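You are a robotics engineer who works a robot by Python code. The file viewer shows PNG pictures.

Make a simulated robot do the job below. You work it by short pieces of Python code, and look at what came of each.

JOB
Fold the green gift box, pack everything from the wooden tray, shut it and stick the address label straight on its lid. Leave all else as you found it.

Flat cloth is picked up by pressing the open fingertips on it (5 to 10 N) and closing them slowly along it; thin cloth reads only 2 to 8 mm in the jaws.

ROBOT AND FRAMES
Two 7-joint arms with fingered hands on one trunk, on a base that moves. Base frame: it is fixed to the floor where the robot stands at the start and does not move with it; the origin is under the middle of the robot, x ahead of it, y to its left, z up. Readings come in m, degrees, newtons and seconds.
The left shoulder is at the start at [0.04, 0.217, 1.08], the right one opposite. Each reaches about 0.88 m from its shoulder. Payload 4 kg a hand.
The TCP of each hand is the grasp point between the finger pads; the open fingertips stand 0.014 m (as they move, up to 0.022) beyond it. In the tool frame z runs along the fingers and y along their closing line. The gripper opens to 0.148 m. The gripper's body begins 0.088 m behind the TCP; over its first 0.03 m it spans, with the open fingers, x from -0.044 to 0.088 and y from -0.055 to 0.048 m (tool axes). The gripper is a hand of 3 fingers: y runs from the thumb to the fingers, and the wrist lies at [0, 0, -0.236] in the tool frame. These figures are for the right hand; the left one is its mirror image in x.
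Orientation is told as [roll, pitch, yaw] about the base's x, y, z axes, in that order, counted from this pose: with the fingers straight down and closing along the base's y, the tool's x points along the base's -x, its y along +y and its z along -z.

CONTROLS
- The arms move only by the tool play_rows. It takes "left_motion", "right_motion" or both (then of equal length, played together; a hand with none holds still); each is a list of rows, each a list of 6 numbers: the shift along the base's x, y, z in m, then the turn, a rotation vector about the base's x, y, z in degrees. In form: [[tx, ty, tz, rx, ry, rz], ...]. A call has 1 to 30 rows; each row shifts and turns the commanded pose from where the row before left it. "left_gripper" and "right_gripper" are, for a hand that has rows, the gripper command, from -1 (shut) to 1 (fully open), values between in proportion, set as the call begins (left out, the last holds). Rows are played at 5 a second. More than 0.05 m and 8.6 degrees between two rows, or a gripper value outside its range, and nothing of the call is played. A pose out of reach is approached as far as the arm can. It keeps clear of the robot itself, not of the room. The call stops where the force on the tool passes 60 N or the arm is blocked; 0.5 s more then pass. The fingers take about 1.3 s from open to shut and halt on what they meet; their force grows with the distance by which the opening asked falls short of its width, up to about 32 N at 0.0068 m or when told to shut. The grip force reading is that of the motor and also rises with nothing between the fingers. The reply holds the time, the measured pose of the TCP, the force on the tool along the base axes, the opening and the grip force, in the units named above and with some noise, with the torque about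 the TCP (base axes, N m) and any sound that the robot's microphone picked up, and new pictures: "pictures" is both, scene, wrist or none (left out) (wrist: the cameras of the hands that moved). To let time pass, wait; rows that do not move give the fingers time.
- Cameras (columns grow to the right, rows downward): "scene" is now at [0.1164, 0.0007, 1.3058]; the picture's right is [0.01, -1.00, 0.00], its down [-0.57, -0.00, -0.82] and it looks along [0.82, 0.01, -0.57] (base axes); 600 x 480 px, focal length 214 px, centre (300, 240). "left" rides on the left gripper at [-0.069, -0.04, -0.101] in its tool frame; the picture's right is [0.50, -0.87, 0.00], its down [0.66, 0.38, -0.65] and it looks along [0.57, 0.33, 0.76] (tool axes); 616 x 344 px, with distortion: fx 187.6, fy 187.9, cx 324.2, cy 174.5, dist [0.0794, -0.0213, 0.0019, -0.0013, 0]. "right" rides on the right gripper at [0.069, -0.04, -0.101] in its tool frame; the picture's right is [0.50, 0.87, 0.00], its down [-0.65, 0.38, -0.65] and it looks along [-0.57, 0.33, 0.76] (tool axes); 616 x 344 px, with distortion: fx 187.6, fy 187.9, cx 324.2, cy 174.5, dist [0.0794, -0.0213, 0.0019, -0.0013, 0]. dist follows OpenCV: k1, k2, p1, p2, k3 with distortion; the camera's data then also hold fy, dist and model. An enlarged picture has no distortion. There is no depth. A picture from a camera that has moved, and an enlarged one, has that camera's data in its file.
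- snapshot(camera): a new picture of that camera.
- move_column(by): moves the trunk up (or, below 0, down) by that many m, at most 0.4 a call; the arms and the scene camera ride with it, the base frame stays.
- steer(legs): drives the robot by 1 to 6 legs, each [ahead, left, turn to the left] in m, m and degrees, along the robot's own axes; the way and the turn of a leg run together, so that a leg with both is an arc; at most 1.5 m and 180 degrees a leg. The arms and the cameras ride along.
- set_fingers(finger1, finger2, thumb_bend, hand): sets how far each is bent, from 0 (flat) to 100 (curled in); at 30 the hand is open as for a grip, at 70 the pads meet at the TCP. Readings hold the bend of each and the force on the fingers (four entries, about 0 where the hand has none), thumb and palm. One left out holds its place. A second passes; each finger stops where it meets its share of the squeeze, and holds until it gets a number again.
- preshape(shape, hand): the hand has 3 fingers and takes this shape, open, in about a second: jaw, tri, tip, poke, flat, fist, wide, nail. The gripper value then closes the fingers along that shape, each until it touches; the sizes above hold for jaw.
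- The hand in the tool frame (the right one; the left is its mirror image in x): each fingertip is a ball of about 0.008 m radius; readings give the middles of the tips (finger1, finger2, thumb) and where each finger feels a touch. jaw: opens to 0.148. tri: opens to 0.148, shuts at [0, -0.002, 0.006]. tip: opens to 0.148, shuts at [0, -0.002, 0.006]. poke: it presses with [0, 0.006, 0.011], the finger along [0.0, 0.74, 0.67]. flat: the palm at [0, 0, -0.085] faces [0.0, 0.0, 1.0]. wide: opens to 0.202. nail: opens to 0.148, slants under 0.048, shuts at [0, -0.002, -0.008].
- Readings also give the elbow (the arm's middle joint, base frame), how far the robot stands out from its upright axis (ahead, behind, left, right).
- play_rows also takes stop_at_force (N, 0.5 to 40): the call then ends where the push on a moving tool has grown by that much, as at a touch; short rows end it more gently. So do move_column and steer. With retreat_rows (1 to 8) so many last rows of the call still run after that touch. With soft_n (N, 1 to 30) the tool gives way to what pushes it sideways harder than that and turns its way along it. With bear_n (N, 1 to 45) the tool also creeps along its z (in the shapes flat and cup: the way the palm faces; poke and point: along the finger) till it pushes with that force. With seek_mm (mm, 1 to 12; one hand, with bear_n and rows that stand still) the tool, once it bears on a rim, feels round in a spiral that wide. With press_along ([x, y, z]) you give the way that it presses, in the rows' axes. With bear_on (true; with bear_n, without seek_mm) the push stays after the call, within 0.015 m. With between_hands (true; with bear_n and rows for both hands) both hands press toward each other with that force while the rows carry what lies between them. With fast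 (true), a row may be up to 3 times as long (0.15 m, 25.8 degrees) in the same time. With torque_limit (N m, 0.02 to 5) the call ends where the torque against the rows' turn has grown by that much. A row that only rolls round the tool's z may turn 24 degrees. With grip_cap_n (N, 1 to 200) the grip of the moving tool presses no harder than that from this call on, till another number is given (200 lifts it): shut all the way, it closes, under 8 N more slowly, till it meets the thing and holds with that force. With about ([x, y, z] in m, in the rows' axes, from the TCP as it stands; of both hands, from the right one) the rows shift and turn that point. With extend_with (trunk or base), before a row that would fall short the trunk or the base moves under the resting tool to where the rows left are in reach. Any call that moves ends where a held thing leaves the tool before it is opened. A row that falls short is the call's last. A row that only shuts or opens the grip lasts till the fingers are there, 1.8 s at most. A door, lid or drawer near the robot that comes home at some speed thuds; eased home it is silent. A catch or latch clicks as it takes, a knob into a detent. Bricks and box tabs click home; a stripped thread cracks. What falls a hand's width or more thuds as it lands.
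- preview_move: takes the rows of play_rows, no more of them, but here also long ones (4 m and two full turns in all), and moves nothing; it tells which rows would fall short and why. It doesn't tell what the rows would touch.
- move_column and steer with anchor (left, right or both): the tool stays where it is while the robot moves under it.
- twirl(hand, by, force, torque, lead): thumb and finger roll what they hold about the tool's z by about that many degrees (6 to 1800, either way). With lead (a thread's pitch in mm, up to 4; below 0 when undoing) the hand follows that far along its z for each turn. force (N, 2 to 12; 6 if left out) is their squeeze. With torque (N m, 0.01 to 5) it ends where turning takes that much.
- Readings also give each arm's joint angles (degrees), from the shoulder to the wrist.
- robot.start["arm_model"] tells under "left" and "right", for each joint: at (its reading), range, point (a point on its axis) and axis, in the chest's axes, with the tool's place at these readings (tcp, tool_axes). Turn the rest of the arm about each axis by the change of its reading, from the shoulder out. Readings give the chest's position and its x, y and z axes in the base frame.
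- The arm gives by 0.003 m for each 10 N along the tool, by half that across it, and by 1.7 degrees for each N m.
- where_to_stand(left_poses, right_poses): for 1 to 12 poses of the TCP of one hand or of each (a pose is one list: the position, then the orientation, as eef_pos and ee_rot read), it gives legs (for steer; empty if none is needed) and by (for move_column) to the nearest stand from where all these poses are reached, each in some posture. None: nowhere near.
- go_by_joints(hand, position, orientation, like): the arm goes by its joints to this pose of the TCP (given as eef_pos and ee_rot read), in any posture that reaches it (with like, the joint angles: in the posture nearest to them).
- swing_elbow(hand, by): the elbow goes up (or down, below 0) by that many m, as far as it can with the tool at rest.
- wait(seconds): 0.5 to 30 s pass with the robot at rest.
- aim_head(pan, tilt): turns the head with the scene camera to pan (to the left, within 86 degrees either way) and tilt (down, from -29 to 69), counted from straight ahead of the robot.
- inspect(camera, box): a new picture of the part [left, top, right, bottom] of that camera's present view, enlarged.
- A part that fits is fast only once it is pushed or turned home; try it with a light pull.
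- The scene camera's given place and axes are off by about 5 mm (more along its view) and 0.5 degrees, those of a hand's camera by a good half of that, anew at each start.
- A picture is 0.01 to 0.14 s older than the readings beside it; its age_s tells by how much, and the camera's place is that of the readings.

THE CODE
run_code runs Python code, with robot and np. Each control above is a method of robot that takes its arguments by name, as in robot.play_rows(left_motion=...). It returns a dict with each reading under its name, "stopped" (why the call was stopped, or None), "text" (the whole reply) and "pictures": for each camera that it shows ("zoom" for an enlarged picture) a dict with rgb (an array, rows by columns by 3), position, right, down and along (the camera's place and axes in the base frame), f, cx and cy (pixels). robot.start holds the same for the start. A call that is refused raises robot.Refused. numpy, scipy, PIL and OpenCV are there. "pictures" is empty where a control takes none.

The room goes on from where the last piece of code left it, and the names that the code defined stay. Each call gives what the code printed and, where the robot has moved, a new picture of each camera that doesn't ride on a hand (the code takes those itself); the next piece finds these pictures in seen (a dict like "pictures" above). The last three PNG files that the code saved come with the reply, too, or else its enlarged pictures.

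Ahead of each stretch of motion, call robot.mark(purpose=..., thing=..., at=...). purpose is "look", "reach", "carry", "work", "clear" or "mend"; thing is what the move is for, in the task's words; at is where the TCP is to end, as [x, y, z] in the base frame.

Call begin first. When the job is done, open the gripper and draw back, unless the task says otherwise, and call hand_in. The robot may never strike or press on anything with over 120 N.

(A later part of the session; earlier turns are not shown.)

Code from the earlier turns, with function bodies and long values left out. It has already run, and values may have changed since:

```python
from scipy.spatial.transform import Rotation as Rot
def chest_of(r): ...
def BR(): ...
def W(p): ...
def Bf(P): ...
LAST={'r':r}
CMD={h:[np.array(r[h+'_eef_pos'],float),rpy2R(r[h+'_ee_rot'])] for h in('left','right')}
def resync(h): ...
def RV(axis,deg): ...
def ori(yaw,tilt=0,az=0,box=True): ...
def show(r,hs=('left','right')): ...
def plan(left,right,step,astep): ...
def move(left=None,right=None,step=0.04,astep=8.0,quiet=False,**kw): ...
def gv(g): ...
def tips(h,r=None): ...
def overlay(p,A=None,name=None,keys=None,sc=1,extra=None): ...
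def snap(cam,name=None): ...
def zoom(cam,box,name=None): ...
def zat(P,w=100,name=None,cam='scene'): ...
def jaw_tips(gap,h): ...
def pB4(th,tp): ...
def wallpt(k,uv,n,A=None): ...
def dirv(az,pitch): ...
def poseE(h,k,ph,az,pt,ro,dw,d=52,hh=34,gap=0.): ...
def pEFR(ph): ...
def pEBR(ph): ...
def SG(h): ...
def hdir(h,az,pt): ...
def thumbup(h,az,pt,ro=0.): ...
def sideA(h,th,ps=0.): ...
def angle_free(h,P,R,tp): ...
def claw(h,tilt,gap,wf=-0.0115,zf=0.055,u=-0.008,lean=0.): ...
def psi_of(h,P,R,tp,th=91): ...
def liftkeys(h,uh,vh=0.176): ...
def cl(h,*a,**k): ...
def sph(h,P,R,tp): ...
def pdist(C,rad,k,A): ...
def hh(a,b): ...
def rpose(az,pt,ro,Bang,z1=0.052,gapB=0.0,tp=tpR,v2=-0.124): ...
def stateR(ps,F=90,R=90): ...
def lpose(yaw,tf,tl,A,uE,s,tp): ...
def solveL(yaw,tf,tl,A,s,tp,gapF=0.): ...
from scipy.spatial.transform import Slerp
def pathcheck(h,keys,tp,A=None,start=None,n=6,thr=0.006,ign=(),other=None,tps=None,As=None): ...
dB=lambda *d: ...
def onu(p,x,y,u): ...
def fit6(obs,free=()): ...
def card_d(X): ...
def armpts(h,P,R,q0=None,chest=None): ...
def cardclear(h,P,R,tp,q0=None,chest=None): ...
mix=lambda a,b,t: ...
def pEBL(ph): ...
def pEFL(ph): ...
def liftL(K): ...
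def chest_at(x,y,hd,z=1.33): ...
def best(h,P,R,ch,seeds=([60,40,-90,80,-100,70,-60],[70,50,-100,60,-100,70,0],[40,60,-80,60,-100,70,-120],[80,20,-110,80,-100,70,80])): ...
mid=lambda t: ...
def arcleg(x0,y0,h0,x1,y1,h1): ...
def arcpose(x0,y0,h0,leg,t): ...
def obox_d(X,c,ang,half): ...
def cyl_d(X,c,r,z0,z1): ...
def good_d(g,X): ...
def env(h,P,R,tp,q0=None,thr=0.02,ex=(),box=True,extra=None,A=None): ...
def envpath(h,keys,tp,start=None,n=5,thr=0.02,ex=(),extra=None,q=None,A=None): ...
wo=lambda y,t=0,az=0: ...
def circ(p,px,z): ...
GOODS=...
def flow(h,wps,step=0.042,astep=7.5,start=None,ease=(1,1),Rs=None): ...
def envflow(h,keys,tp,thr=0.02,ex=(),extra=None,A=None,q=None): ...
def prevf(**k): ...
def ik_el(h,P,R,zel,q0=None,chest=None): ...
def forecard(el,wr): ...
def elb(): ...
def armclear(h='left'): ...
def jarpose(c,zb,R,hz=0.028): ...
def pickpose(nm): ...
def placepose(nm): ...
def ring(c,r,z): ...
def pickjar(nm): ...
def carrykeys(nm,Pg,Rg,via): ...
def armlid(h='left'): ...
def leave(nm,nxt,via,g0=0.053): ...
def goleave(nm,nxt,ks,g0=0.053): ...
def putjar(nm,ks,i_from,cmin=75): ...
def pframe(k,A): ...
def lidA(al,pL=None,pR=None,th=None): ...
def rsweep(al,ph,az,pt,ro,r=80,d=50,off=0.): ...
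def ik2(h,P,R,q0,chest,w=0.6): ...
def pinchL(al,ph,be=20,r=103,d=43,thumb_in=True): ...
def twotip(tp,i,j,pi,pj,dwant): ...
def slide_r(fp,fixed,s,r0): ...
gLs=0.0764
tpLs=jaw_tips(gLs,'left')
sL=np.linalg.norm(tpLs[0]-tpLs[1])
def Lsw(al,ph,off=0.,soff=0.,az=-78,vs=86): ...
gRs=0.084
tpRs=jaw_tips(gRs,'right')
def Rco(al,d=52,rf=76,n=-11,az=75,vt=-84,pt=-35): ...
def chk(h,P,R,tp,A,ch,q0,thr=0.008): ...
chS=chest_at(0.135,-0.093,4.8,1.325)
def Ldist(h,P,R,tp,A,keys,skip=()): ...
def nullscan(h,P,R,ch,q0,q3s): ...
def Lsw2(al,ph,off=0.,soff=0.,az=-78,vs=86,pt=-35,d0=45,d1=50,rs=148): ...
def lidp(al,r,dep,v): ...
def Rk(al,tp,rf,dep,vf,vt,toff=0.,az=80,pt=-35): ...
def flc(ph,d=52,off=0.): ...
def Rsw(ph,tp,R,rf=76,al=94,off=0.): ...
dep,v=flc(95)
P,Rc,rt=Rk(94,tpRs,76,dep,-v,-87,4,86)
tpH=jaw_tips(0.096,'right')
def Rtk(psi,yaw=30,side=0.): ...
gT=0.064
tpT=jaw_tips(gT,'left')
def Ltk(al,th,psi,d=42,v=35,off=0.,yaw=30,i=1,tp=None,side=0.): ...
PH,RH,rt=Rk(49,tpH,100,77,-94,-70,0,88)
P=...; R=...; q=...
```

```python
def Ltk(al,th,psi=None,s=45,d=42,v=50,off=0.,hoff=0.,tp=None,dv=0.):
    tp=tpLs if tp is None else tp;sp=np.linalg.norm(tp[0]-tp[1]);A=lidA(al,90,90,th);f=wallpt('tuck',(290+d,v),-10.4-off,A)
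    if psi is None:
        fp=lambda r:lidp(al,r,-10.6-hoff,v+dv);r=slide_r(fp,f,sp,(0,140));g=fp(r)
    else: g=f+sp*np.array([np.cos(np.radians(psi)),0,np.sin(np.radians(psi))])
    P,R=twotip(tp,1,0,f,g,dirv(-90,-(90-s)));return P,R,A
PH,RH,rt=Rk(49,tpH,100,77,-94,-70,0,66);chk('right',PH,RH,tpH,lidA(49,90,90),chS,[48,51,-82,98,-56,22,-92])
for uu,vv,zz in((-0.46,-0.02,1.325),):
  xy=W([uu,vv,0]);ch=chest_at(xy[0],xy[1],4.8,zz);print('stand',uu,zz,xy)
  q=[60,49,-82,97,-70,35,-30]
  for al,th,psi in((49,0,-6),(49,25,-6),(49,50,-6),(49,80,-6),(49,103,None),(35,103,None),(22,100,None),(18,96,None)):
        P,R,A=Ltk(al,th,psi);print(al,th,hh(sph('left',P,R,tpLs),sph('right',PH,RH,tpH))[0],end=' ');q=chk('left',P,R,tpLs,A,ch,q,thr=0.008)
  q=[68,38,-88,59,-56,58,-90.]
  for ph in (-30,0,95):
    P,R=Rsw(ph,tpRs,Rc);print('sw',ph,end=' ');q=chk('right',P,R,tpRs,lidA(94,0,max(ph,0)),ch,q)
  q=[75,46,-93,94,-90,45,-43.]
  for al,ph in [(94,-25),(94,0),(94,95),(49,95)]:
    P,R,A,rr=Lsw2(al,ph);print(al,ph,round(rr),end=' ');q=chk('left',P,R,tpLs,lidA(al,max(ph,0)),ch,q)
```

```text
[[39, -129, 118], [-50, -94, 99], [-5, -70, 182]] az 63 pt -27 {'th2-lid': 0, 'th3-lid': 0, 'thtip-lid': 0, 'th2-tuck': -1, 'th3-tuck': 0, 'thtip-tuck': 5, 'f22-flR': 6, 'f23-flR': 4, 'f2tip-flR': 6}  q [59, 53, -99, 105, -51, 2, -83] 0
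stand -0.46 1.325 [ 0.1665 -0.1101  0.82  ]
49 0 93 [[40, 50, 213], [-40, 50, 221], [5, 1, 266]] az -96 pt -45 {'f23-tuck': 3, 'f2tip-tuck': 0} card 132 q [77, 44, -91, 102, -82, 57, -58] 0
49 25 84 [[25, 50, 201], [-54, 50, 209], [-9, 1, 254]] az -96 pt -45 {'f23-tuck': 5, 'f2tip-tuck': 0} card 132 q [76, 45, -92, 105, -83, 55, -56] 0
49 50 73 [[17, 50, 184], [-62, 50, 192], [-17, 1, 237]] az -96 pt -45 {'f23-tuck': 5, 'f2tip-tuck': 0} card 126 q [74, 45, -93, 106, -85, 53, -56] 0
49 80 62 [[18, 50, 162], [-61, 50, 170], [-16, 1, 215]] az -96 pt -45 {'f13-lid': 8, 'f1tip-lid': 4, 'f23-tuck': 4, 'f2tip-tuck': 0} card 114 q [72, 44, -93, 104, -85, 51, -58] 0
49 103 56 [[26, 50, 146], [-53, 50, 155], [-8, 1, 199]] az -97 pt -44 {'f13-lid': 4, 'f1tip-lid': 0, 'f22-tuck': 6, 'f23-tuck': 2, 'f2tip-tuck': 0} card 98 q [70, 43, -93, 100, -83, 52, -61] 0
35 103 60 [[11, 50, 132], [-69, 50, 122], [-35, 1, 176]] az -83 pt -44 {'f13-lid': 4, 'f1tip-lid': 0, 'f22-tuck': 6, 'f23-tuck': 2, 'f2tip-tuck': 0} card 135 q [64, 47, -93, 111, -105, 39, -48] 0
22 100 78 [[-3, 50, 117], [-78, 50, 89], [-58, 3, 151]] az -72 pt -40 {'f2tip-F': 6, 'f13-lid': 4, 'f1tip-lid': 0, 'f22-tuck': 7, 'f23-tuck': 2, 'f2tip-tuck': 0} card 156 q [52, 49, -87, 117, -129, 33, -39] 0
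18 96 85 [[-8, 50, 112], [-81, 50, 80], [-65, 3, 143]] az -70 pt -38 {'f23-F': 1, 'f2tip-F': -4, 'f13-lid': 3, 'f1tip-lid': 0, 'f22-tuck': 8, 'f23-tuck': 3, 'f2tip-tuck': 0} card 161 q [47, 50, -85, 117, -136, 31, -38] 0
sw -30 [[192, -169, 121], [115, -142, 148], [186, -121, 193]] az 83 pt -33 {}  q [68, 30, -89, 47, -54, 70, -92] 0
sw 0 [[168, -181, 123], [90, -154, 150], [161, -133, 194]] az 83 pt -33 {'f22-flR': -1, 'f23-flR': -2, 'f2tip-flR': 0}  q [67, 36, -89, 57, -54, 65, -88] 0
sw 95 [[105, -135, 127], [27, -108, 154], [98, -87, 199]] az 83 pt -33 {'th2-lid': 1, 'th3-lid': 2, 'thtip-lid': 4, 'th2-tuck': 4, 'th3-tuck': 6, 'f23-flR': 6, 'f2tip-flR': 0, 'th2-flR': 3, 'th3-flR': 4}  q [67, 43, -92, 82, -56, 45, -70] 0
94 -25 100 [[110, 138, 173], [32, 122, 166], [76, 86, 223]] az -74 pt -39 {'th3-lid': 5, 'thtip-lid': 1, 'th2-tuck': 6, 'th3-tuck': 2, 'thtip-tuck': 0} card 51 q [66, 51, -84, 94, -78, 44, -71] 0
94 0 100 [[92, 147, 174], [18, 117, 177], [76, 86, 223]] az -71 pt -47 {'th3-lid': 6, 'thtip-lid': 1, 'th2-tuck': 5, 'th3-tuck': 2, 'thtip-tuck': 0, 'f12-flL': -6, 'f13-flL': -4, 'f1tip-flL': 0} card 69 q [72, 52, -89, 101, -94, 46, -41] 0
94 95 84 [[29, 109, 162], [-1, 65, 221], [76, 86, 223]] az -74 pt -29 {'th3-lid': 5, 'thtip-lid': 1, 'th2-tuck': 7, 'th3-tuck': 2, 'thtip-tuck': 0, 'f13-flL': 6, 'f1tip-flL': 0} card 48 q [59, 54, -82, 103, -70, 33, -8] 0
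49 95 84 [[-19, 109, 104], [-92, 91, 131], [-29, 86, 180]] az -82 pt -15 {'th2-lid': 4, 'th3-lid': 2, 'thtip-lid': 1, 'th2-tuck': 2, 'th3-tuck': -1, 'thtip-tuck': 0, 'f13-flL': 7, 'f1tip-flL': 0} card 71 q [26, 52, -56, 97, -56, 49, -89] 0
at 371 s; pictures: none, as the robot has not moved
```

```python
r=LAST['r'];print([l for l in r['text'].split('\n') if l.startswith('robot x')])
S0=(0.1753,0.338,-59.3);S1=(0.1665,-0.110,4.8);leg=arcleg(*S0,*S1);print(leg)
def ride(P,R,Sa,Sb):
    Q=RV([0,0,1],Sb[2]-Sa[2]);return Q@(P-[Sa[0],Sa[1],0])+[Sb[0],Sb[1],0],Q@R
Ppre,Rpre,_,_=Lsw2(94,-18,soff=8)
Ph=Ppre-Rpre[:,2]*0.10+[0,0,0.02];print('hover',Bf(Ph)*1000)
Pn,Rn=ride(Ph,Rpre,S1,S0);print('now',Bf(Pn)*1000)
for t in np.linspace(0,1,9):
    S=arcpose(*S0,leg,t);P,R=ride(Pn,Rn,S0,S);ch=chest_at(S[0],S[1],S[2],1.328)
    q,e,pts=ik2('left',P,R,[72,52,-89,101,-94,46,-41],ch);n,C,rad=sph('left',P,R,tpLs);seg=lambda a,b:np.array([a+(b-a)*t for t in np.linspace(0,1,15)])
    Pr,Rr=ride(*CMD['right'],S0,S)
    print(np.round(S,2),(Bf(P)*1000).round(),Ldist('left',P,R,tpLs,{},['lid','tuck','flL']),'card',round(1000*(card_d(C)-rad).min()),round(1000*min(card_d(seg(pts[1],pts[3])).min()-0.07,card_d(seg(pts[3],pts[5])).min()-0.06)),'R',Pr.round(2),'base-edge',round(0.5136-0.0841*S[1]-S[0],3))
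Pl,Rl=CMD['left'];P1=Pl+[0,0,0.001];sl=Slerp([0,1],Rot.from_matrix([Rl,Rn]));SS=lambda t:sl(t).as_matrix()
print('turn',np.degrees(Rot.from_matrix(Rn@Rl.T).magnitude()))
ks=[(P1,Rl,2)]+flow('left',[(P1+[0,0,0.04],Rl),(Pl+[-0.015,0.004,0.10],Rl),(np.array([0.605,-0.03,1.05]),SS(0.4)),(Pn,Rn)],start=(P1,Rl))
GOODS['LindenB']=dict(c=list((Pl+Rl@[0,0,0.006])[:2]),r=0.0215,z=(0.822,0.866))
envflow('left',ks[:5],jaw_tips(0.05,'left'),thr=0.01);envflow('left',ks[5:],jaw_tips(0.05,'left'),thr=0.04);prevf(left=ks)
```

```text
['robot x, y, heading: [0.1754, 0.338, -59.3]']
[0.20798212669560695, -0.42408165043007207, 64.1]
hover [ 40.8213 191.9116 281.0229]
now [ -4.3347  67.8365 281.0229]
[  0.18   0.34 -59.3 ] [ -4.  68. 281.] (np.float64(12.6), np.str_('f11'), 'tuck') card 146 123 R [ 0.13 -0.11  1.07] base-edge 0.31
[  0.15   0.29 -51.29] [  9.  79. 281.] (np.float64(5.4), np.str_('f11'), 'tuck') card 133 121 R [ 0.17 -0.16  1.07] base-edge 0.343
[  0.13   0.23 -43.28] [ 20.  93. 281.] (np.float64(7.0), np.str_('f12'), 'tuck') card 120 120 R [ 0.21 -0.21  1.07] base-edge 0.369
[  0.11   0.17 -35.26] [ 29. 108. 281.] (np.float64(8.6), np.str_('f13'), 'tuck') card 110 119 R [ 0.26 -0.25  1.07] base-edge 0.387
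[  0.11   0.12 -27.25] [ 36. 123. 281.] (np.float64(14.3), np.str_('f1tip'), 'tuck') card 103 123 R [ 0.31 -0.29  1.07] base-edge 0.397
[  0.11   0.06 -19.24] [ 41. 140. 281.] (np.float64(35.4), np.str_('f1tip'), 'tuck') card 92 129 R [ 0.37 -0.31  1.07] base-edge 0.399
[  0.12  -0.   -11.23] [ 43. 157. 281.] (np.float64(58.6), np.str_('f1tip'), 'tuck') card 75 139 R [ 0.43 -0.33  1.07] base-edge 0.393
[ 0.14 -0.06 -3.21] [ 43. 175. 281.] (np.float64(67.9), np.str_('thtip'), 'tuck') card 59 152 R [ 0.49 -0.34  1.07] base-edge 0.379
[ 0.17 -0.11  4.8 ] [ 41. 192. 281.] (np.float64(78.1), np.str_('thtip'), 'tuck') card 51 168 R [ 0.55 -0.34  1.07] base-edge 0.356
turn 64.90522114707845
5 rows {'thtip-barB': (6, 0), 'f1tip-AcaciaB': (4, 0), 'f23-ForestB': (4, 0), 'f13-LindenB': (1, 0), 'f2tip-ForestB': (8, 1), 'thtip-LindenB': (2, 1)} ik err 0.0 q end [96, 31, -121, 92, -115, 68, -71] q7 range -73 -70
9 rows {'f11-tuck': (20, 8)} ik err 0.0 q end [84, 65, -95, 106, -75, 48, -71] q7 range -71 -67
every row is in reach
at 371 s; pictures: scene
```

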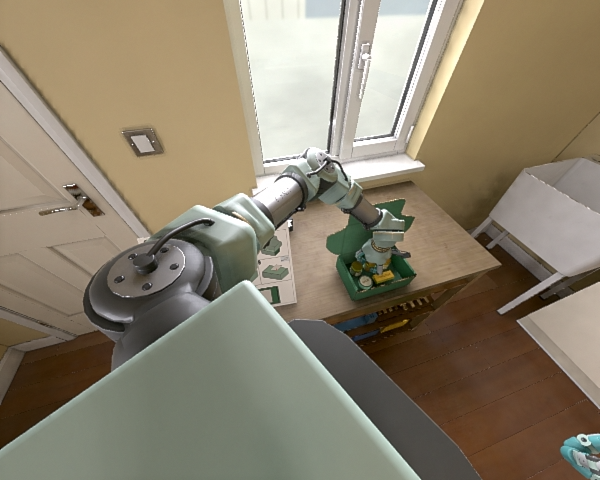

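```python
Pn2=Pn+[-0.008,0,0.035]
ks=[(P1,Rl,2)]+flow('left',[(P1+[0,0,0.04],Rl),(Pl+[-0.015,0.004,0.10],Rl),(np.array([0.605,-0.03,1.06]),SS(0.4)),(Pn2,Rn)],start=(P1,Rl))
print([Ldist('left',*ride(Pn2,Rn,S0,arcpose(*S0,leg,t)),tpLs,{},['lid','tuck','flL'])[0] for t in np.linspace(0,1,9)])
robot.mark(purpose='clear',thing='jar in the box',at=[float(x) for x in Pn2])
r=move(left=ks,left_gripper=gv(0.05))
armclear()
z=zat(W([0,0,0.06]),130,'z.png')
```

```text
[np.float64(45.4), np.float64(40.2), np.float64(33.2), np.float64(26.4), np.float64(29.6), np.float64(44.5), np.float64(64.1), np.float64(84.5), np.float64(94.4)]
t 375.5 stopped: None
  > left joints allow a turn about the tool's z of: [100.0, -260.0]
left box mm [-11.2  67.4 316.7] W [0.6063 0.0146 1.1367] err [ 1.2 -1.   0.7] rot [-47.3, -9.4, -48.0] F(box) [-0.1 -0.3  0.3] gap 0.0508 gf 0.1 ff [0.1, 0.0, 0.0, 0.0, 0.1, 0.0]
   q [88.3, 66.1, -93.7, 109.6, -77.5, 51.3, -66.2] elbow [0.7448, 0.4267, 1.323]
elbow [0.7448, 0.4267, 1.323] arm-card 160
at 376 s; pictures: scene, z.png
```

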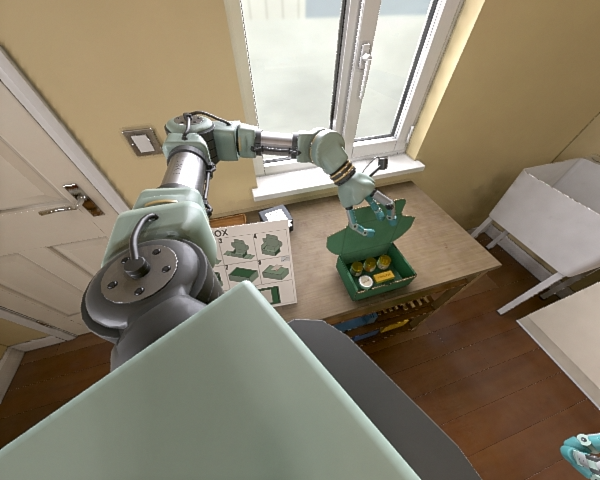

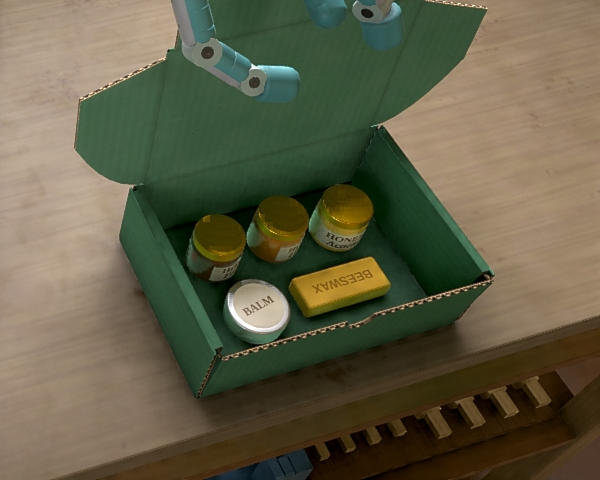

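```python
zc=zoom('scene',[205,215,305,310],'card.png')
zl0=zat(np.array([0.92,0.26,0.895]),60,'lab.png')
zc2=zoom('scene',[245,255,300,310],'card2.png')
ZB0=z
```

```text
at 376 s; pictures: card.png, lab.png, card2.png
```

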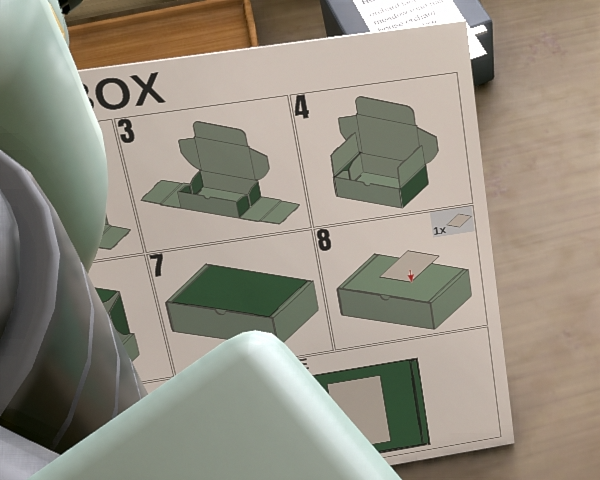

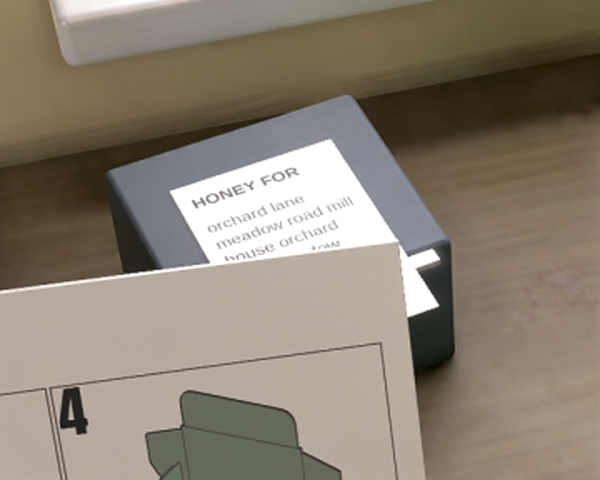

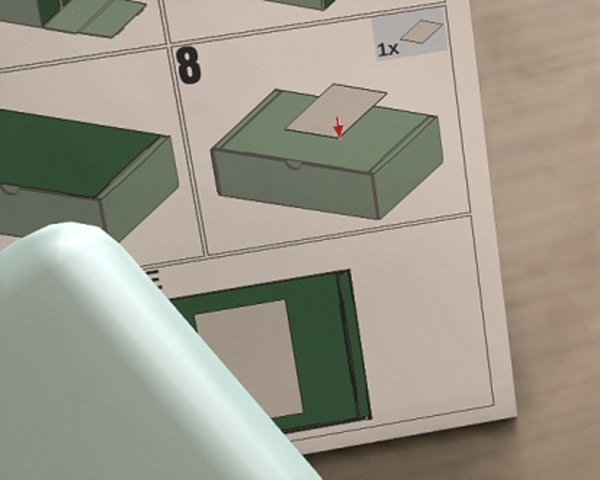

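```python
Pafter=ride(*CMD['left'],S0,S1)[0]
robot.mark(purpose='reach',thing='lid of the gift box',at=[float(x) for x in Pafter])
r=robot.steer(legs=[leg]);LAST['r']=r;resync('left');resync('right');show(r)
r=robot.aim_head(pan=4,tilt=48);LAST['r']=r;resync('left');resync('right')
print([l for l in r['text'].split('\n') if l.startswith(('robot x','chest'))]);armclear()
z1=zat(W([0.02,0,0.13]),220,None);overlay(z1,None,'z.png',['F','B','lid','tuck','flL','flR','Ls','Rs'],sc=2)
```

```text
t 378.9 stopped: None
  > cut short: leg 1
left box mm [ 34.3 190.  316.7] W [0.6414 0.1406 1.1367] err [0. 0. 0.] rot [-47.4, -9.5, 16.1] F(box) [-0.4  0.   0.8] gap 0.0508 gf 0.2 ff [0.1, 0.0, 0.0, 0.0, 0.0, 0.1]
   q [88.4, 66.2, -93.8, 109.8, -77.6, 51.2, -66.0] elbow [0.332, 0.4467, 1.3198]
right box mm [ -98.9 -278.4  254.4] W [ 0.548  -0.3373  1.0744] err [0. 0. 0.] rot [-17.1, 10.3, -138.9] F(box) [ 0.9 -0.5 -1.1] gap 0.0 gf 13.8 ff [0.1, 0.0, 0.0, 0.1, 0.1, 0.1]
   q [107.2, 69.5, -117.7, 126.0, -97.9, 73.5, -98.2] elbow [0.396, -0.6379, 1.3594]
['robot x, y, heading: [0.1629, -0.1075, 5.0]', 'chest position: [0.1671, -0.1063, 1.3274]', 'chest axes: [[0.9965, 0.084, -0.0036], [-0.084, 0.9965, -0.0001], [0.0035, 0.0004, 1.0]]']
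elbow [0.332, 0.4467, 1.3198] arm-card 203
at 380 s; pictures: scene, z.png
```

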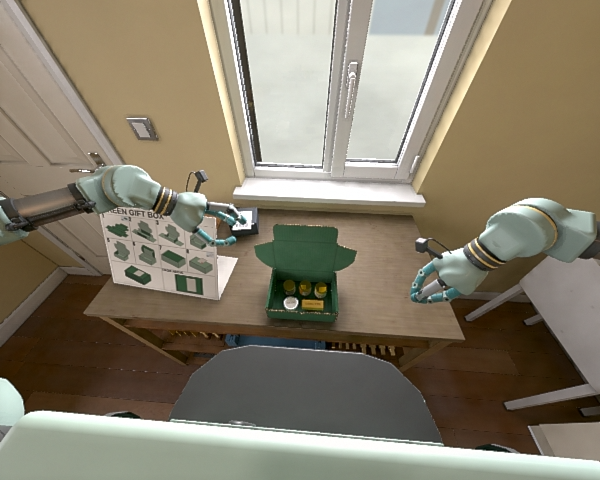

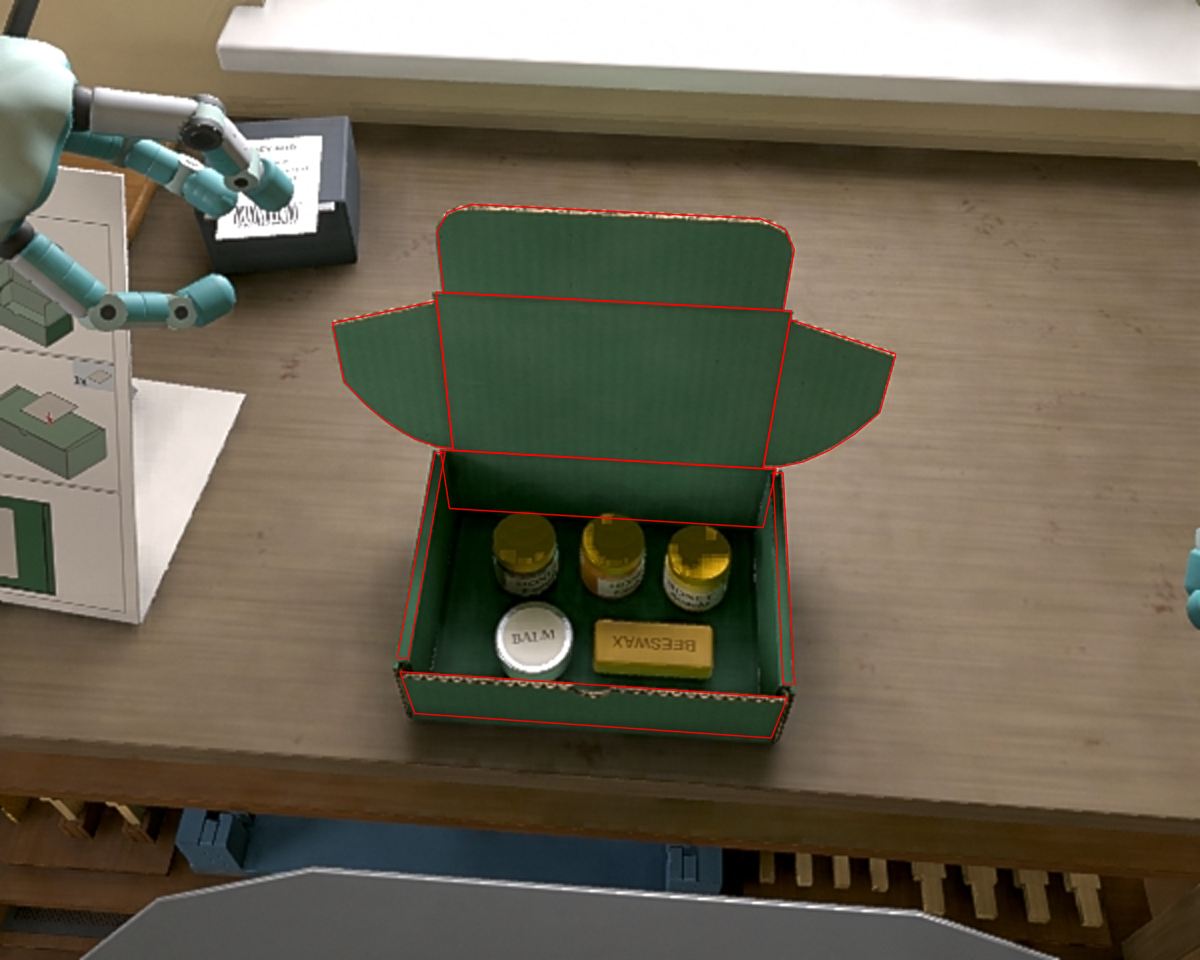

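```python
pl=snap('left');overlay(pl,None,'l.png',['F','B','lid','tuck','flL','flR','Ls','Rs'],sc=2)
pr=snap('right');overlay(pr,None,'r.png',['F','B','lid','tuck','flL','flR','Ls','Rs'],sc=2)
zc3=zoom('scene',[105,222,220,305],'card.png')
```

```text
at 380 s; pictures: l.png, r.png, card.png
```

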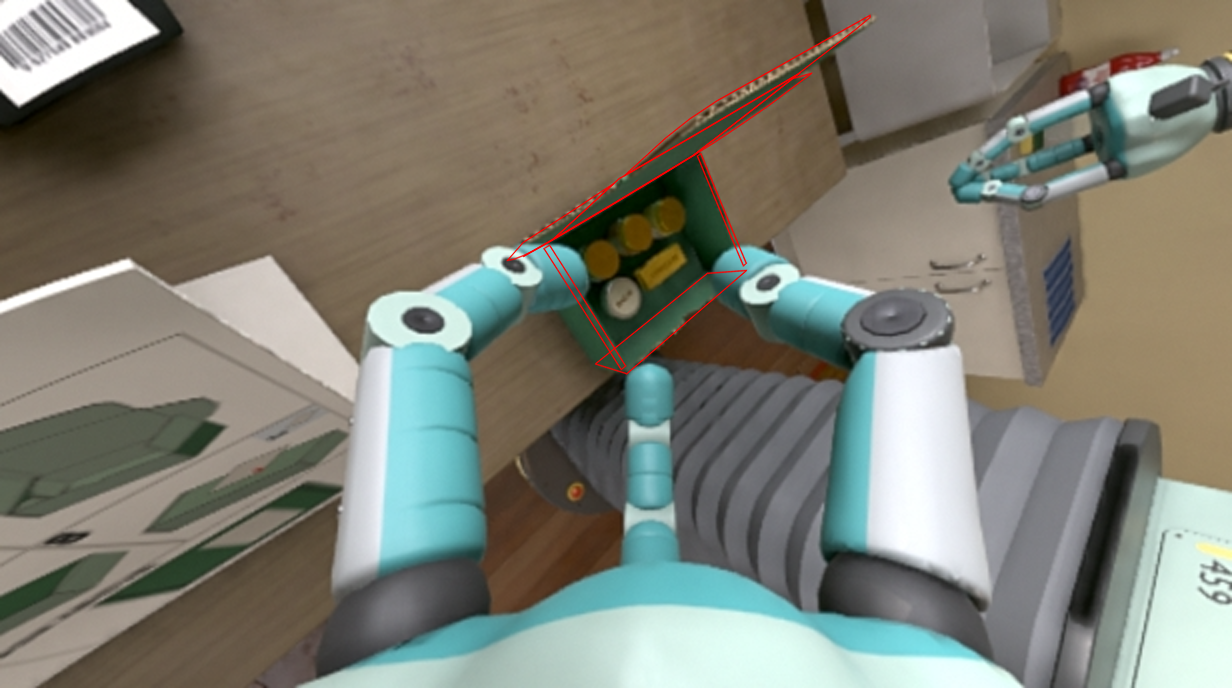

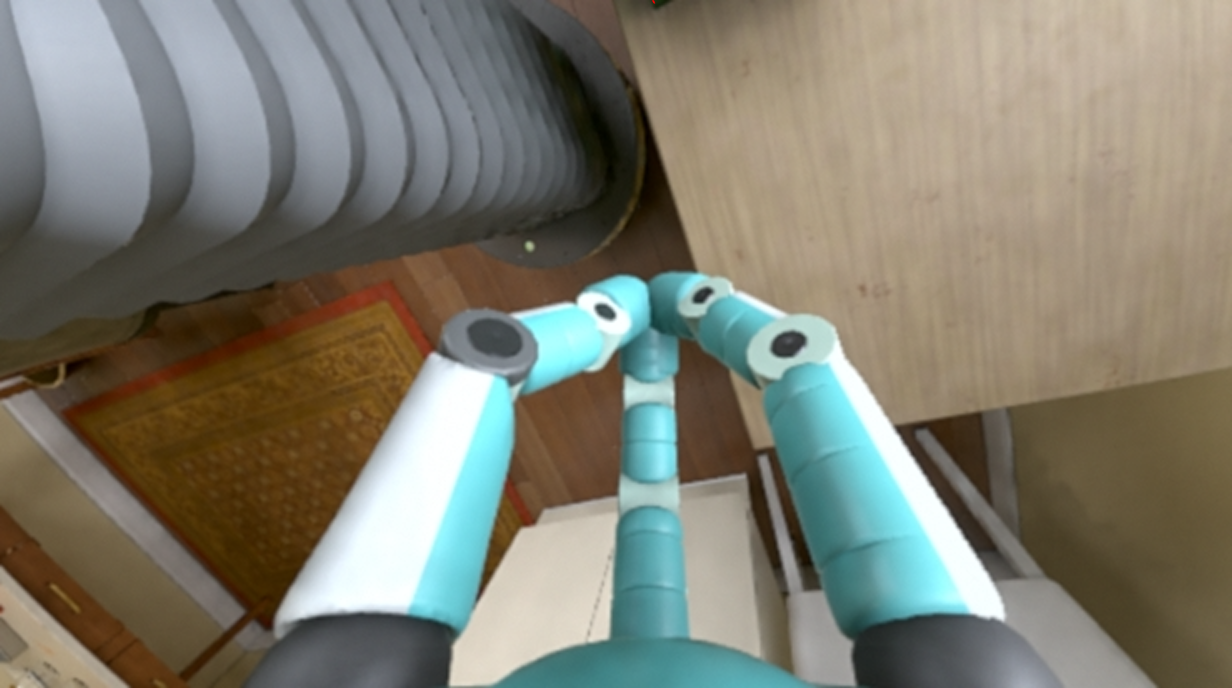

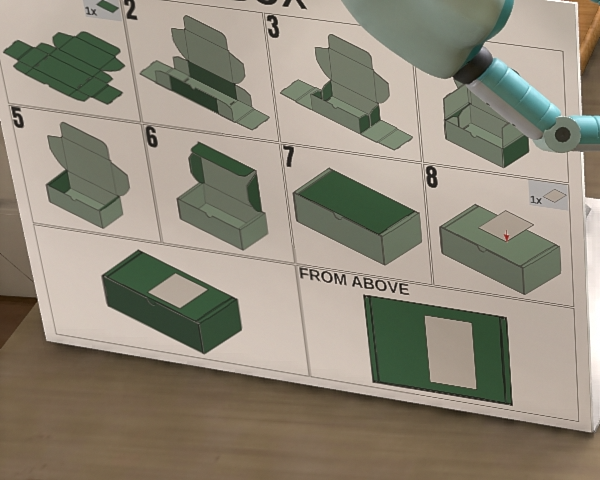

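```python
def kcheck(h,keys,tp,As,ks_=('lid','tuck','flL','flR','L','Ls','R','Rs','F','B'),skip=(),q=None,sub=2,start=None):
    ch=chest_of(LAST['r']);q=np.array(LAST['r'][h+'_joint angles']) if q is None else q;p,R=start or CMD[h];out=[]
    for j,k in enumerate(keys):
        A=As[j] if isinstance(As,list) else As
        m=Ldist(h,k[0],k[1],tp,A,list(ks_),skip);q,e,pts=ik2(h,k[0],k[1],q,ch);n,C,rad=sph(h,k[0],k[1],tp)
        print(j,(Bf(k[0])*1000).round().astype(int).tolist(),float(m[0]),str(m[1]),m[2],'card',int(1000*(card_d(C)-rad).min()) if h=='left' else '',q.round().astype(int).tolist(),round(e))
    return q
Ppre,Rpre,_,_=Lsw2(94,-20,soff=8)
kl=flow('left',[(Ppre-Rpre[:,2]*0.065+[0,0,0.006],Rpre),(Ppre,Rpre)],step=0.03)
kcheck('left',kl,tpLs,{})
PpR,RpR=Rsw(-22,tpRs,Rc)
sl=Slerp([0,1],Rot.from_matrix([CMD['right'][1],Rc]));print('turn',np.degrees(Rot.from_matrix(Rc@CMD['right'][1].T).magnitude()))
kr=flow('right',[(W([0.06,-0.265,0.225]),sl(0.6).as_matrix()),(PpR+BR()@[0.002,-0.05,0.025],Rc),(PpR,Rc)])
kcheck('right',kr,tpRs,{})
prevf(left=kl);prevf(right=kr)
```

```text
0 [38, 188, 303] 87.6 thtip tuck card 68 [86, 65, -94, 108, -77, 50, -68] 0
1 [42, 183, 281] 70.9 thtip tuck card 54 [84, 64, -95, 107, -77, 47, -69] 0
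2 [48, 173, 255] 49.5 f1tip flL card 47 [80, 61, -95, 105, -77, 44, -70] 0
3 [54, 162, 232] 25.1 f1tip flL card 48 [78, 59, -95, 103, -77, 41, -70] 0
4 [60, 143, 211] 8.9 f1tip flL card 54 [76, 56, -96, 101, -78, 38, -69] 0
5 [65, 129, 199] 8.5 f12 flL card 58 [75, 53, -97, 100, -79, 36, -67] 0
6 [67, 122, 194] 7.9 f12 flL card 60 [75, 52, -97, 99, -80, 35, -66] 0
turn 73.29486044680321
0 [-86, -281, 254] 161.4 f1tip flR card  [106, 68, -117, 121, -94, 73, -100] 0
1 [-64, -281, 251] 148.1 f1tip flR card  [103, 66, -116, 115, -89, 72, -101] 0
2 [-37, -280, 247] 133.4 f1tip flR card  [100, 64, -114, 107, -82, 71, -103] 0
3 [-10, -278, 242] 121.2 f1tip flR card  [96, 61, -112, 99, -76, 71, -104] 0
4 [17, -274, 236] 112.2 f1tip flR card  [93, 58, -110, 91, -70, 71, -105] 0
5 [43, -269, 230] 92.0 thtip flR card  [89, 55, -108, 83, -65, 72, -105] 0
6 [69, -263, 223] 77.3 thtip flR card  [86, 52, -106, 75, -60, 73, -105] 0
7 [101, -253, 214] 71.1 thtip flR card  [82, 47, -104, 65, -55, 75, -106] 0
8 [132, -238, 203] 64.7 f2tip flR card  [79, 41, -102, 54, -51, 78, -105] 0
9 [154, -218, 191] 44.2 f2tip flR card  [76, 36, -100, 46, -47, 78, -103] 0
10 [160, -191, 176] 26.0 f2tip flR card  [73, 34, -99, 46, -45, 73, -99] 0
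11 [160, -166, 164] 18.3 f22 flR card  [72, 33, -98, 48, -44, 69, -97] 0
12 [158, -153, 158] 9.5 f22 flR card  [71, 32, -98, 49, -44, 67, -95] 0
every row is in reach
every row is in reach
at 380 s; pictures: scene
```

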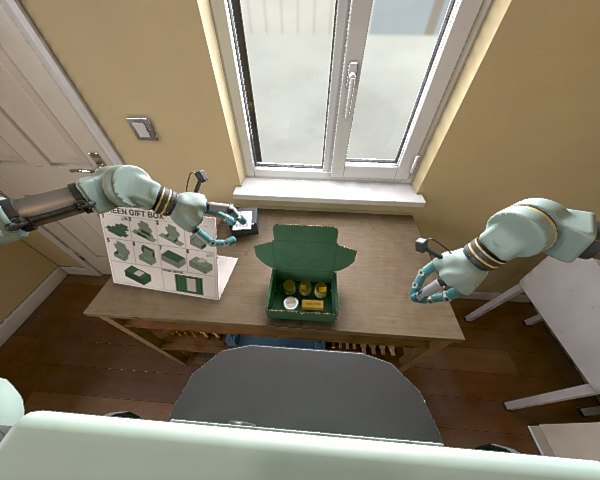

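```python
kl=flow('left',[(Ppre-Rpre[:,2]*0.065+[0,0,0.006],Rpre),(Ppre,Rpre)],step=0.0145);print(len(kl),len(kr))
robot.mark(purpose='reach',thing='side flaps of the lid',at=[float(x) for x in Ppre])
r=move(left=kl,right=kr,left_gripper=gv(gLs),right_gripper=gv(gRs))
print(r['left_fingertips'],r['right_fingertips']);print((Bf(tips('left'))*1000).round(),(Bf(tips('right'))*1000).round());armclear()
KS=['F','B','lid','tuck','flL','flR','Ls','Rs']
def views(A=None,w=200,c=(0.02,0,0.13),hs=('left','right')):
    z=zat(W(list(c)),w,None);overlay(z,A,'z.png',KS,sc=2);out=[z]
    for h in hs:
        p=snap(h);overlay(p,A,h[0]+'.png',KS,sc=2);out.append(p)
    return out
z1,pl,pr=views()
```

```text
12 13
t 383.6 stopped: None
  > left joints allow a turn about the tool's z of: [100.0, -310.0]
  > right joints allow a turn about the tool's z of: [290.0, -80.0]
left box mm [ 67.4 120.6 193.9] W [0.6802 0.0742 1.0139] err [ 0.6 -1.3  0.2] rot [-47.4, -10.3, 15.0] F(box) [-0.4  0.   0.4] gap 0.0762 gf 0.0 ff [0.1, 0.0, 0.1, 0.0, 0.0, 0.0]
   q [74.1, 52.3, -96.3, 100.2, -82.2, 35.1, -63.4] elbow [0.3971, 0.4032, 1.2583]
right box mm [ 156.8 -153.5  156.2] W [ 0.7923 -0.1914  0.9762] err [-0.9 -0.3 -1.4] rot [-54.9, -18.5, 165.9] F(box) [0.3 0.5 0. ] gap 0.0846 gf 0.0 ff [0.0, 0.0, 0.1, 0.0, 0.0, 0.0]
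   q [70.8, 32.8, -97.0, 50.8, -44.9, 65.9, -94.2] elbow [0.5374, -0.4684, 1.2198]
[[-0.0394, 0.0221, 0.0059], [0.0399, 0.0229, 0.0057], [-0.0002, -0.0456, 0.0059]] [[0.0436, 0.0252, 0.0068], [-0.0437, 0.025, 0.0062], [0.0004, -0.0499, 0.006]]
[[107. 139. 181.]
 [ 30. 125. 166.]
 [ 69.  85. 223.]] [[ 186. -173.  119.]
 [ 107. -146.  147.]
 [ 179. -126.  192.]]
elbow [0.3971, 0.4032, 1.2583] arm-card 89
at 384 s; pictures: scene, z.png, l.png, r.png
```

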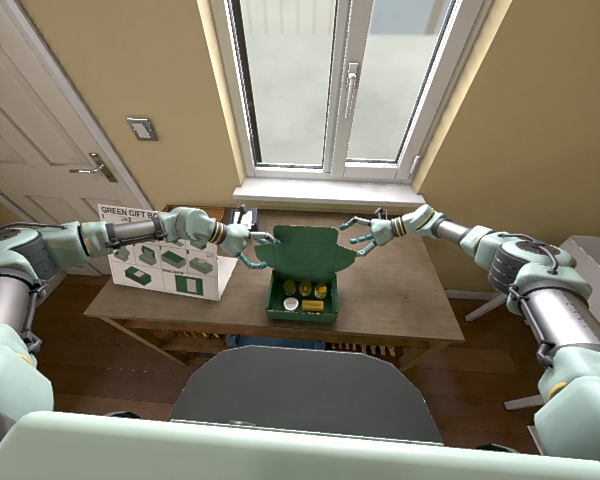

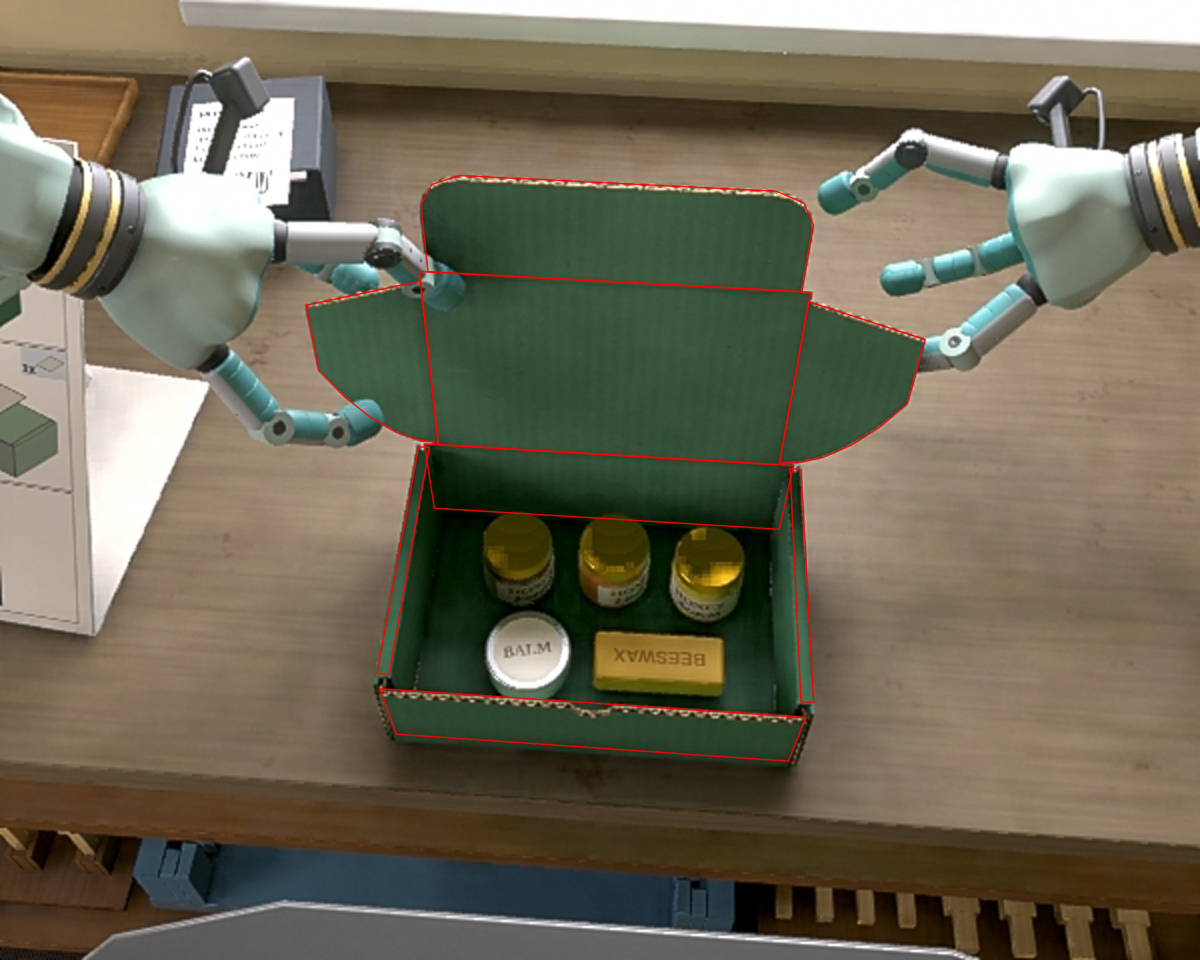

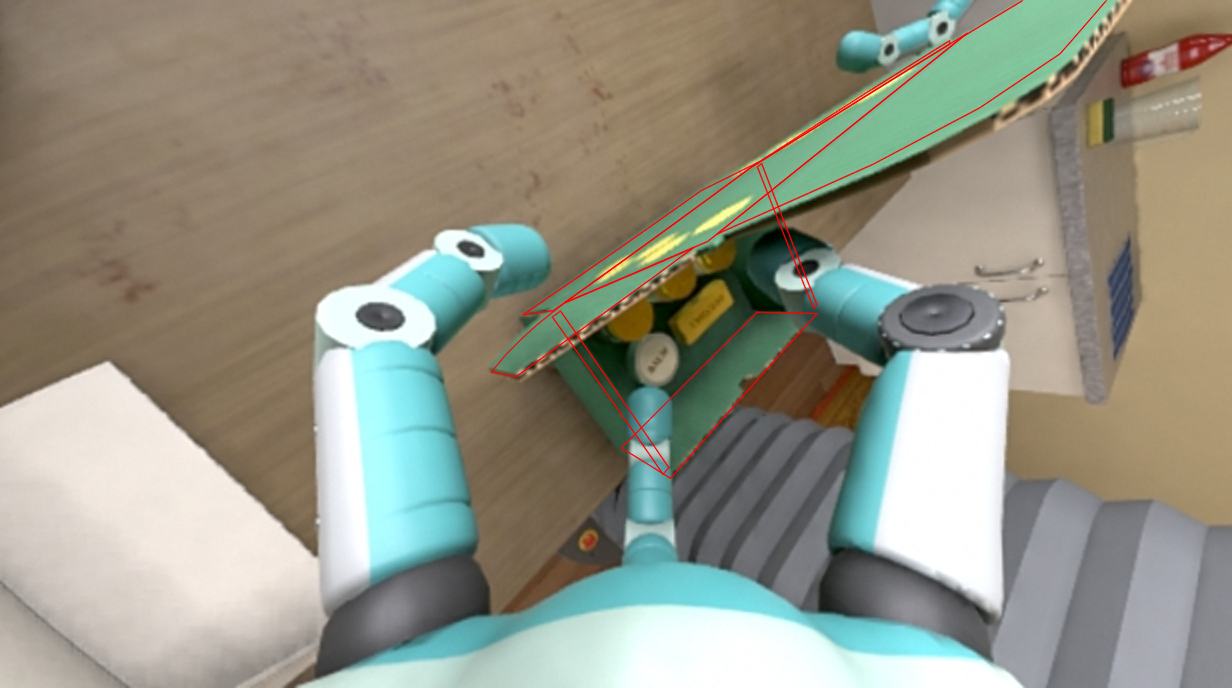

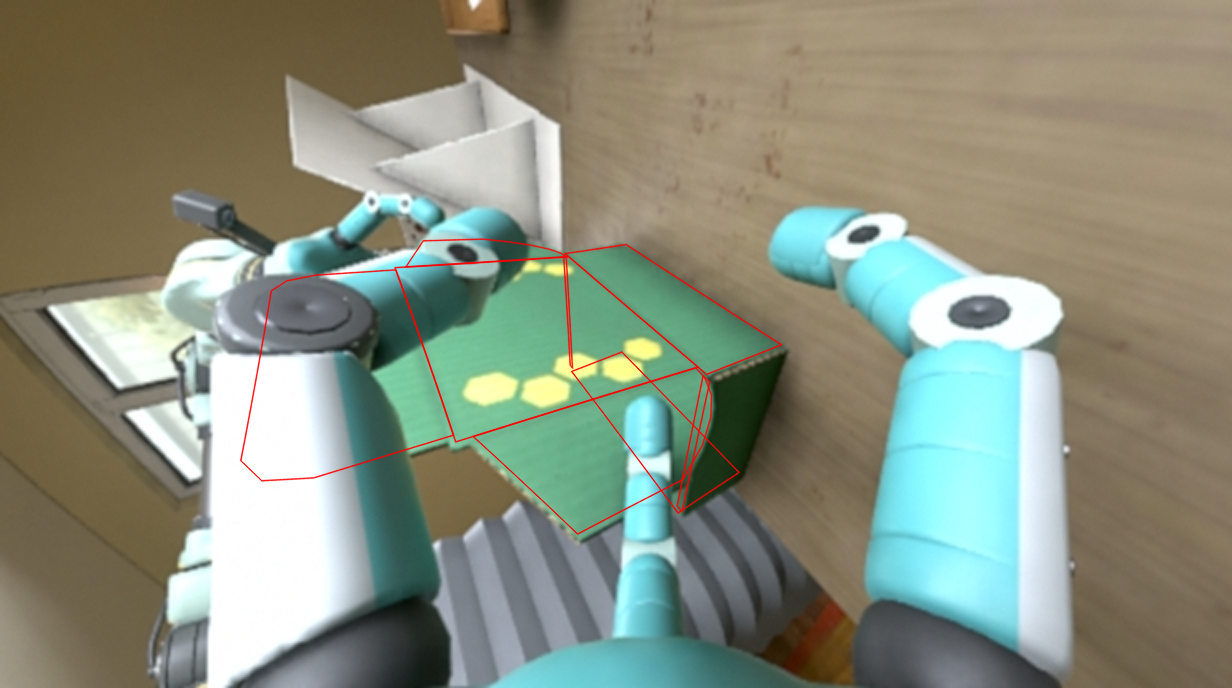

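```python
phs=[-13,-4,6,16,27,38,49,60,70,79,87,93,96]
kl=[];kr=[];As=[]
for ph in phs:
    so=np.interp(ph,[-20,0,78,96],[8,3,3,8]);off=np.interp(ph,[-20,-4,20,45],[0,4,1,0])
    P,R,A,_=Lsw2(94,ph,off=off,soff=so);kl.append((P,R,1))
    P,R=Rsw(ph,tpRs,Rc);kr.append((P,R,1));As.append(lidA(94,max(ph,0),max(ph,0)))
kcheck('left',kl,tpLs,As,skip=('f1tip','f13'));kcheck('right',kr,tpRs,As,skip=('f2tip','f23'))
print(min(hh(sph('left',a[0],a[1],tpLs),sph('right',b[0],b[1],tpRs)) for a,b in zip(kl,kr)))
prevf(left=kl);prevf(right=kr)
rw,_,n=plan(kl,kr,0.04,8);print(len(rw['left']),len(rw['right']),[round(np.linalg.norm(x[3:]),1) for x in rw['left']])
```

```text
0 [65, 122, 194] 4.8 f12 flL card 63 [75, 52, -98, 100, -84, 35, -57] 0
1 [63, 122, 195] 0.4 f12 flL card 67 [78, 52, -100, 102, -89, 36, -47] 0
2 [58, 122, 197] -2.3 f12 flL card 74 [80, 51, -102, 103, -93, 39, -35] 0
3 [53, 120, 198] -0.7 f12 flL card 77 [82, 50, -102, 104, -93, 41, -28] 0
4 [48, 118, 200] 1.9 f12 flL card 76 [82, 50, -102, 103, -91, 44, -23] 0
5 [43, 115, 202] 2.9 thtip tuck card 68 [81, 50, -101, 102, -87, 45, -20] 0
6 [40, 112, 203] 2.9 thtip tuck card 60 [79, 50, -99, 101, -83, 45, -18] 0
7 [36, 108, 203] 2.9 thtip tuck card 55 [77, 51, -97, 101, -78, 43, -17] 0
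8 [34, 103, 204] 2.9 thtip tuck card 51 [73, 52, -95, 101, -74, 41, -15] 0
9 [32, 100, 204] 3.2 thtip tuck card 49 [70, 53, -92, 102, -71, 37, -14] 0
10 [30, 96, 202] 5.4 thtip tuck card 48 [65, 54, -89, 103, -67, 32, -16] 0
11 [28, 93, 201] 7.0 thtip tuck card 49 [60, 55, -85, 103, -63, 29, -19] 0
12 [28, 92, 201] 7.9 thtip tuck card 49 [57, 55, -83, 104, -61, 28, -22] 0
0 [150, -157, 158] 5.6 f22 flR card  [71, 34, -97, 52, -45, 65, -94] 0
1 [143, -160, 159] 1.1 f22 flR card  [71, 36, -97, 56, -45, 63, -93] 0
2 [134, -162, 159] 0.4 f22 flR card  [71, 38, -97, 59, -45, 61, -91] 0
3 [124, -162, 160] 3.0 f22 flR card  [71, 39, -97, 63, -45, 59, -90] 0
4 [114, -160, 161] 5.8 f22 flR card  [70, 41, -98, 67, -45, 56, -88] 0
5 [105, -156, 161] 8.5 f22 flR card  [71, 42, -98, 70, -45, 54, -86] 0
6 [96, -151, 162] 11.0 f22 flR card  [71, 43, -98, 74, -45, 51, -84] 0
7 [89, -144, 162] 13.4 f22 flR card  [71, 44, -99, 77, -45, 49, -82] 0
8 [83, -137, 163] 12.8 thtip lid card  [71, 44, -99, 79, -45, 47, -80] 0
9 [80, -129, 163] 7.8 th3 lid card  [71, 44, -100, 80, -45, 45, -78] 0
10 [77, -122, 163] 4.3 th3 lid card  [71, 43, -100, 81, -45, 43, -77] 0
11 [76, -117, 163] 1.9 th2 lid card  [71, 43, -100, 82, -46, 42, -76] 0
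12 [76, -114, 163] 0.6 th2 lid card  [71, 43, -100, 82, -46, 42, -76] 0
(159, 'thtip', 'thtip')
every row is in reach
every row is in reach
13 13 [np.float64(4.1), np.float64(5.4), np.float64(7.9), np.float64(7.3), np.float64(7.7), np.float64(7.5), np.float64(7.5), np.float64(7.3), np.float64(6.6), np.float64(5.9), np.float64(5.3), np.float64(4.1), np.float64(2.1)]
at 384 s; pictures: scene
```

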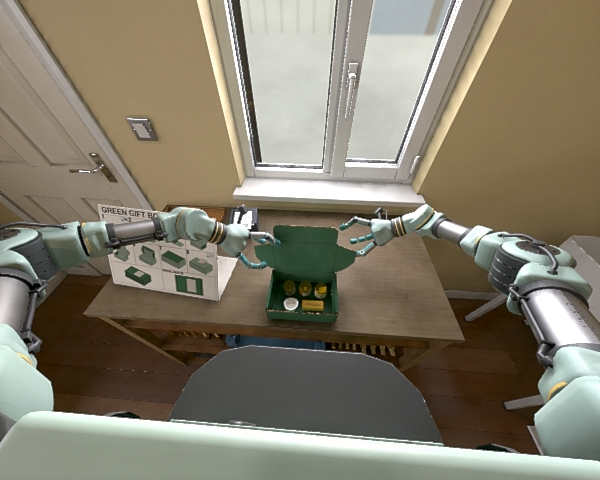

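```python
robot.mark(purpose='work',thing='side flaps of the lid',at=[float(x) for x in kl[-1][0]])
r=move(left=kl,right=kr)
print((Bf(tips('left'))*1000).round(),(Bf(tips('right'))*1000).round());armclear()
z1,pl,pr=views(lidA(94,96,96))
```

```text
t 387.5 stopped: None
  > left joints allow a turn about the tool's z of: [160.0, -290.0]
  > right joints allow a turn about the tool's z of: [290.0, -110.0]
left box mm [ 27.7  90.1 200.8] W [0.6432 0.0405 1.0208] err [ 0.3 -2.1  0.1] rot [-51.4, 45.6, 51.5] F(box) [0.3 0.6 0.3] gap 0.0768 gf 0.0 ff [1.1, 0.0, 0.1, 0.0, 0.1, 0.0]
   q [59.6, 55.6, -85.6, 105.0, -60.4, 26.0, -20.3] elbow [0.3598, 0.4124, 1.21]
right box mm [  76.3 -112.8  162.7] W [ 0.7087 -0.1576  0.9827] err [ 0.5  1.3 -0.6] rot [-54.9, -18.5, 165.9] F(box) [1.2 0.6 0.2] gap 0.0846 gf 0.0 ff [0.0, 0.0, 0.1, 0.1, 0.0, 0.0]
   q [73.2, 43.2, -102.6, 83.3, -43.3, 40.8, -76.2] elbow [0.5127, -0.5231, 1.239]
[[ 30. 107. 157.]
 [ -9.  65. 214.]
 [ 68.  84. 223.]] [[ 105. -132.  126.]
 [  27. -106.  154.]
 [  99.  -85.  198.]]
elbow [0.3598, 0.4124, 1.21] arm-card 100
at 387 s; pictures: scene, z.png, l.png, r.png
```

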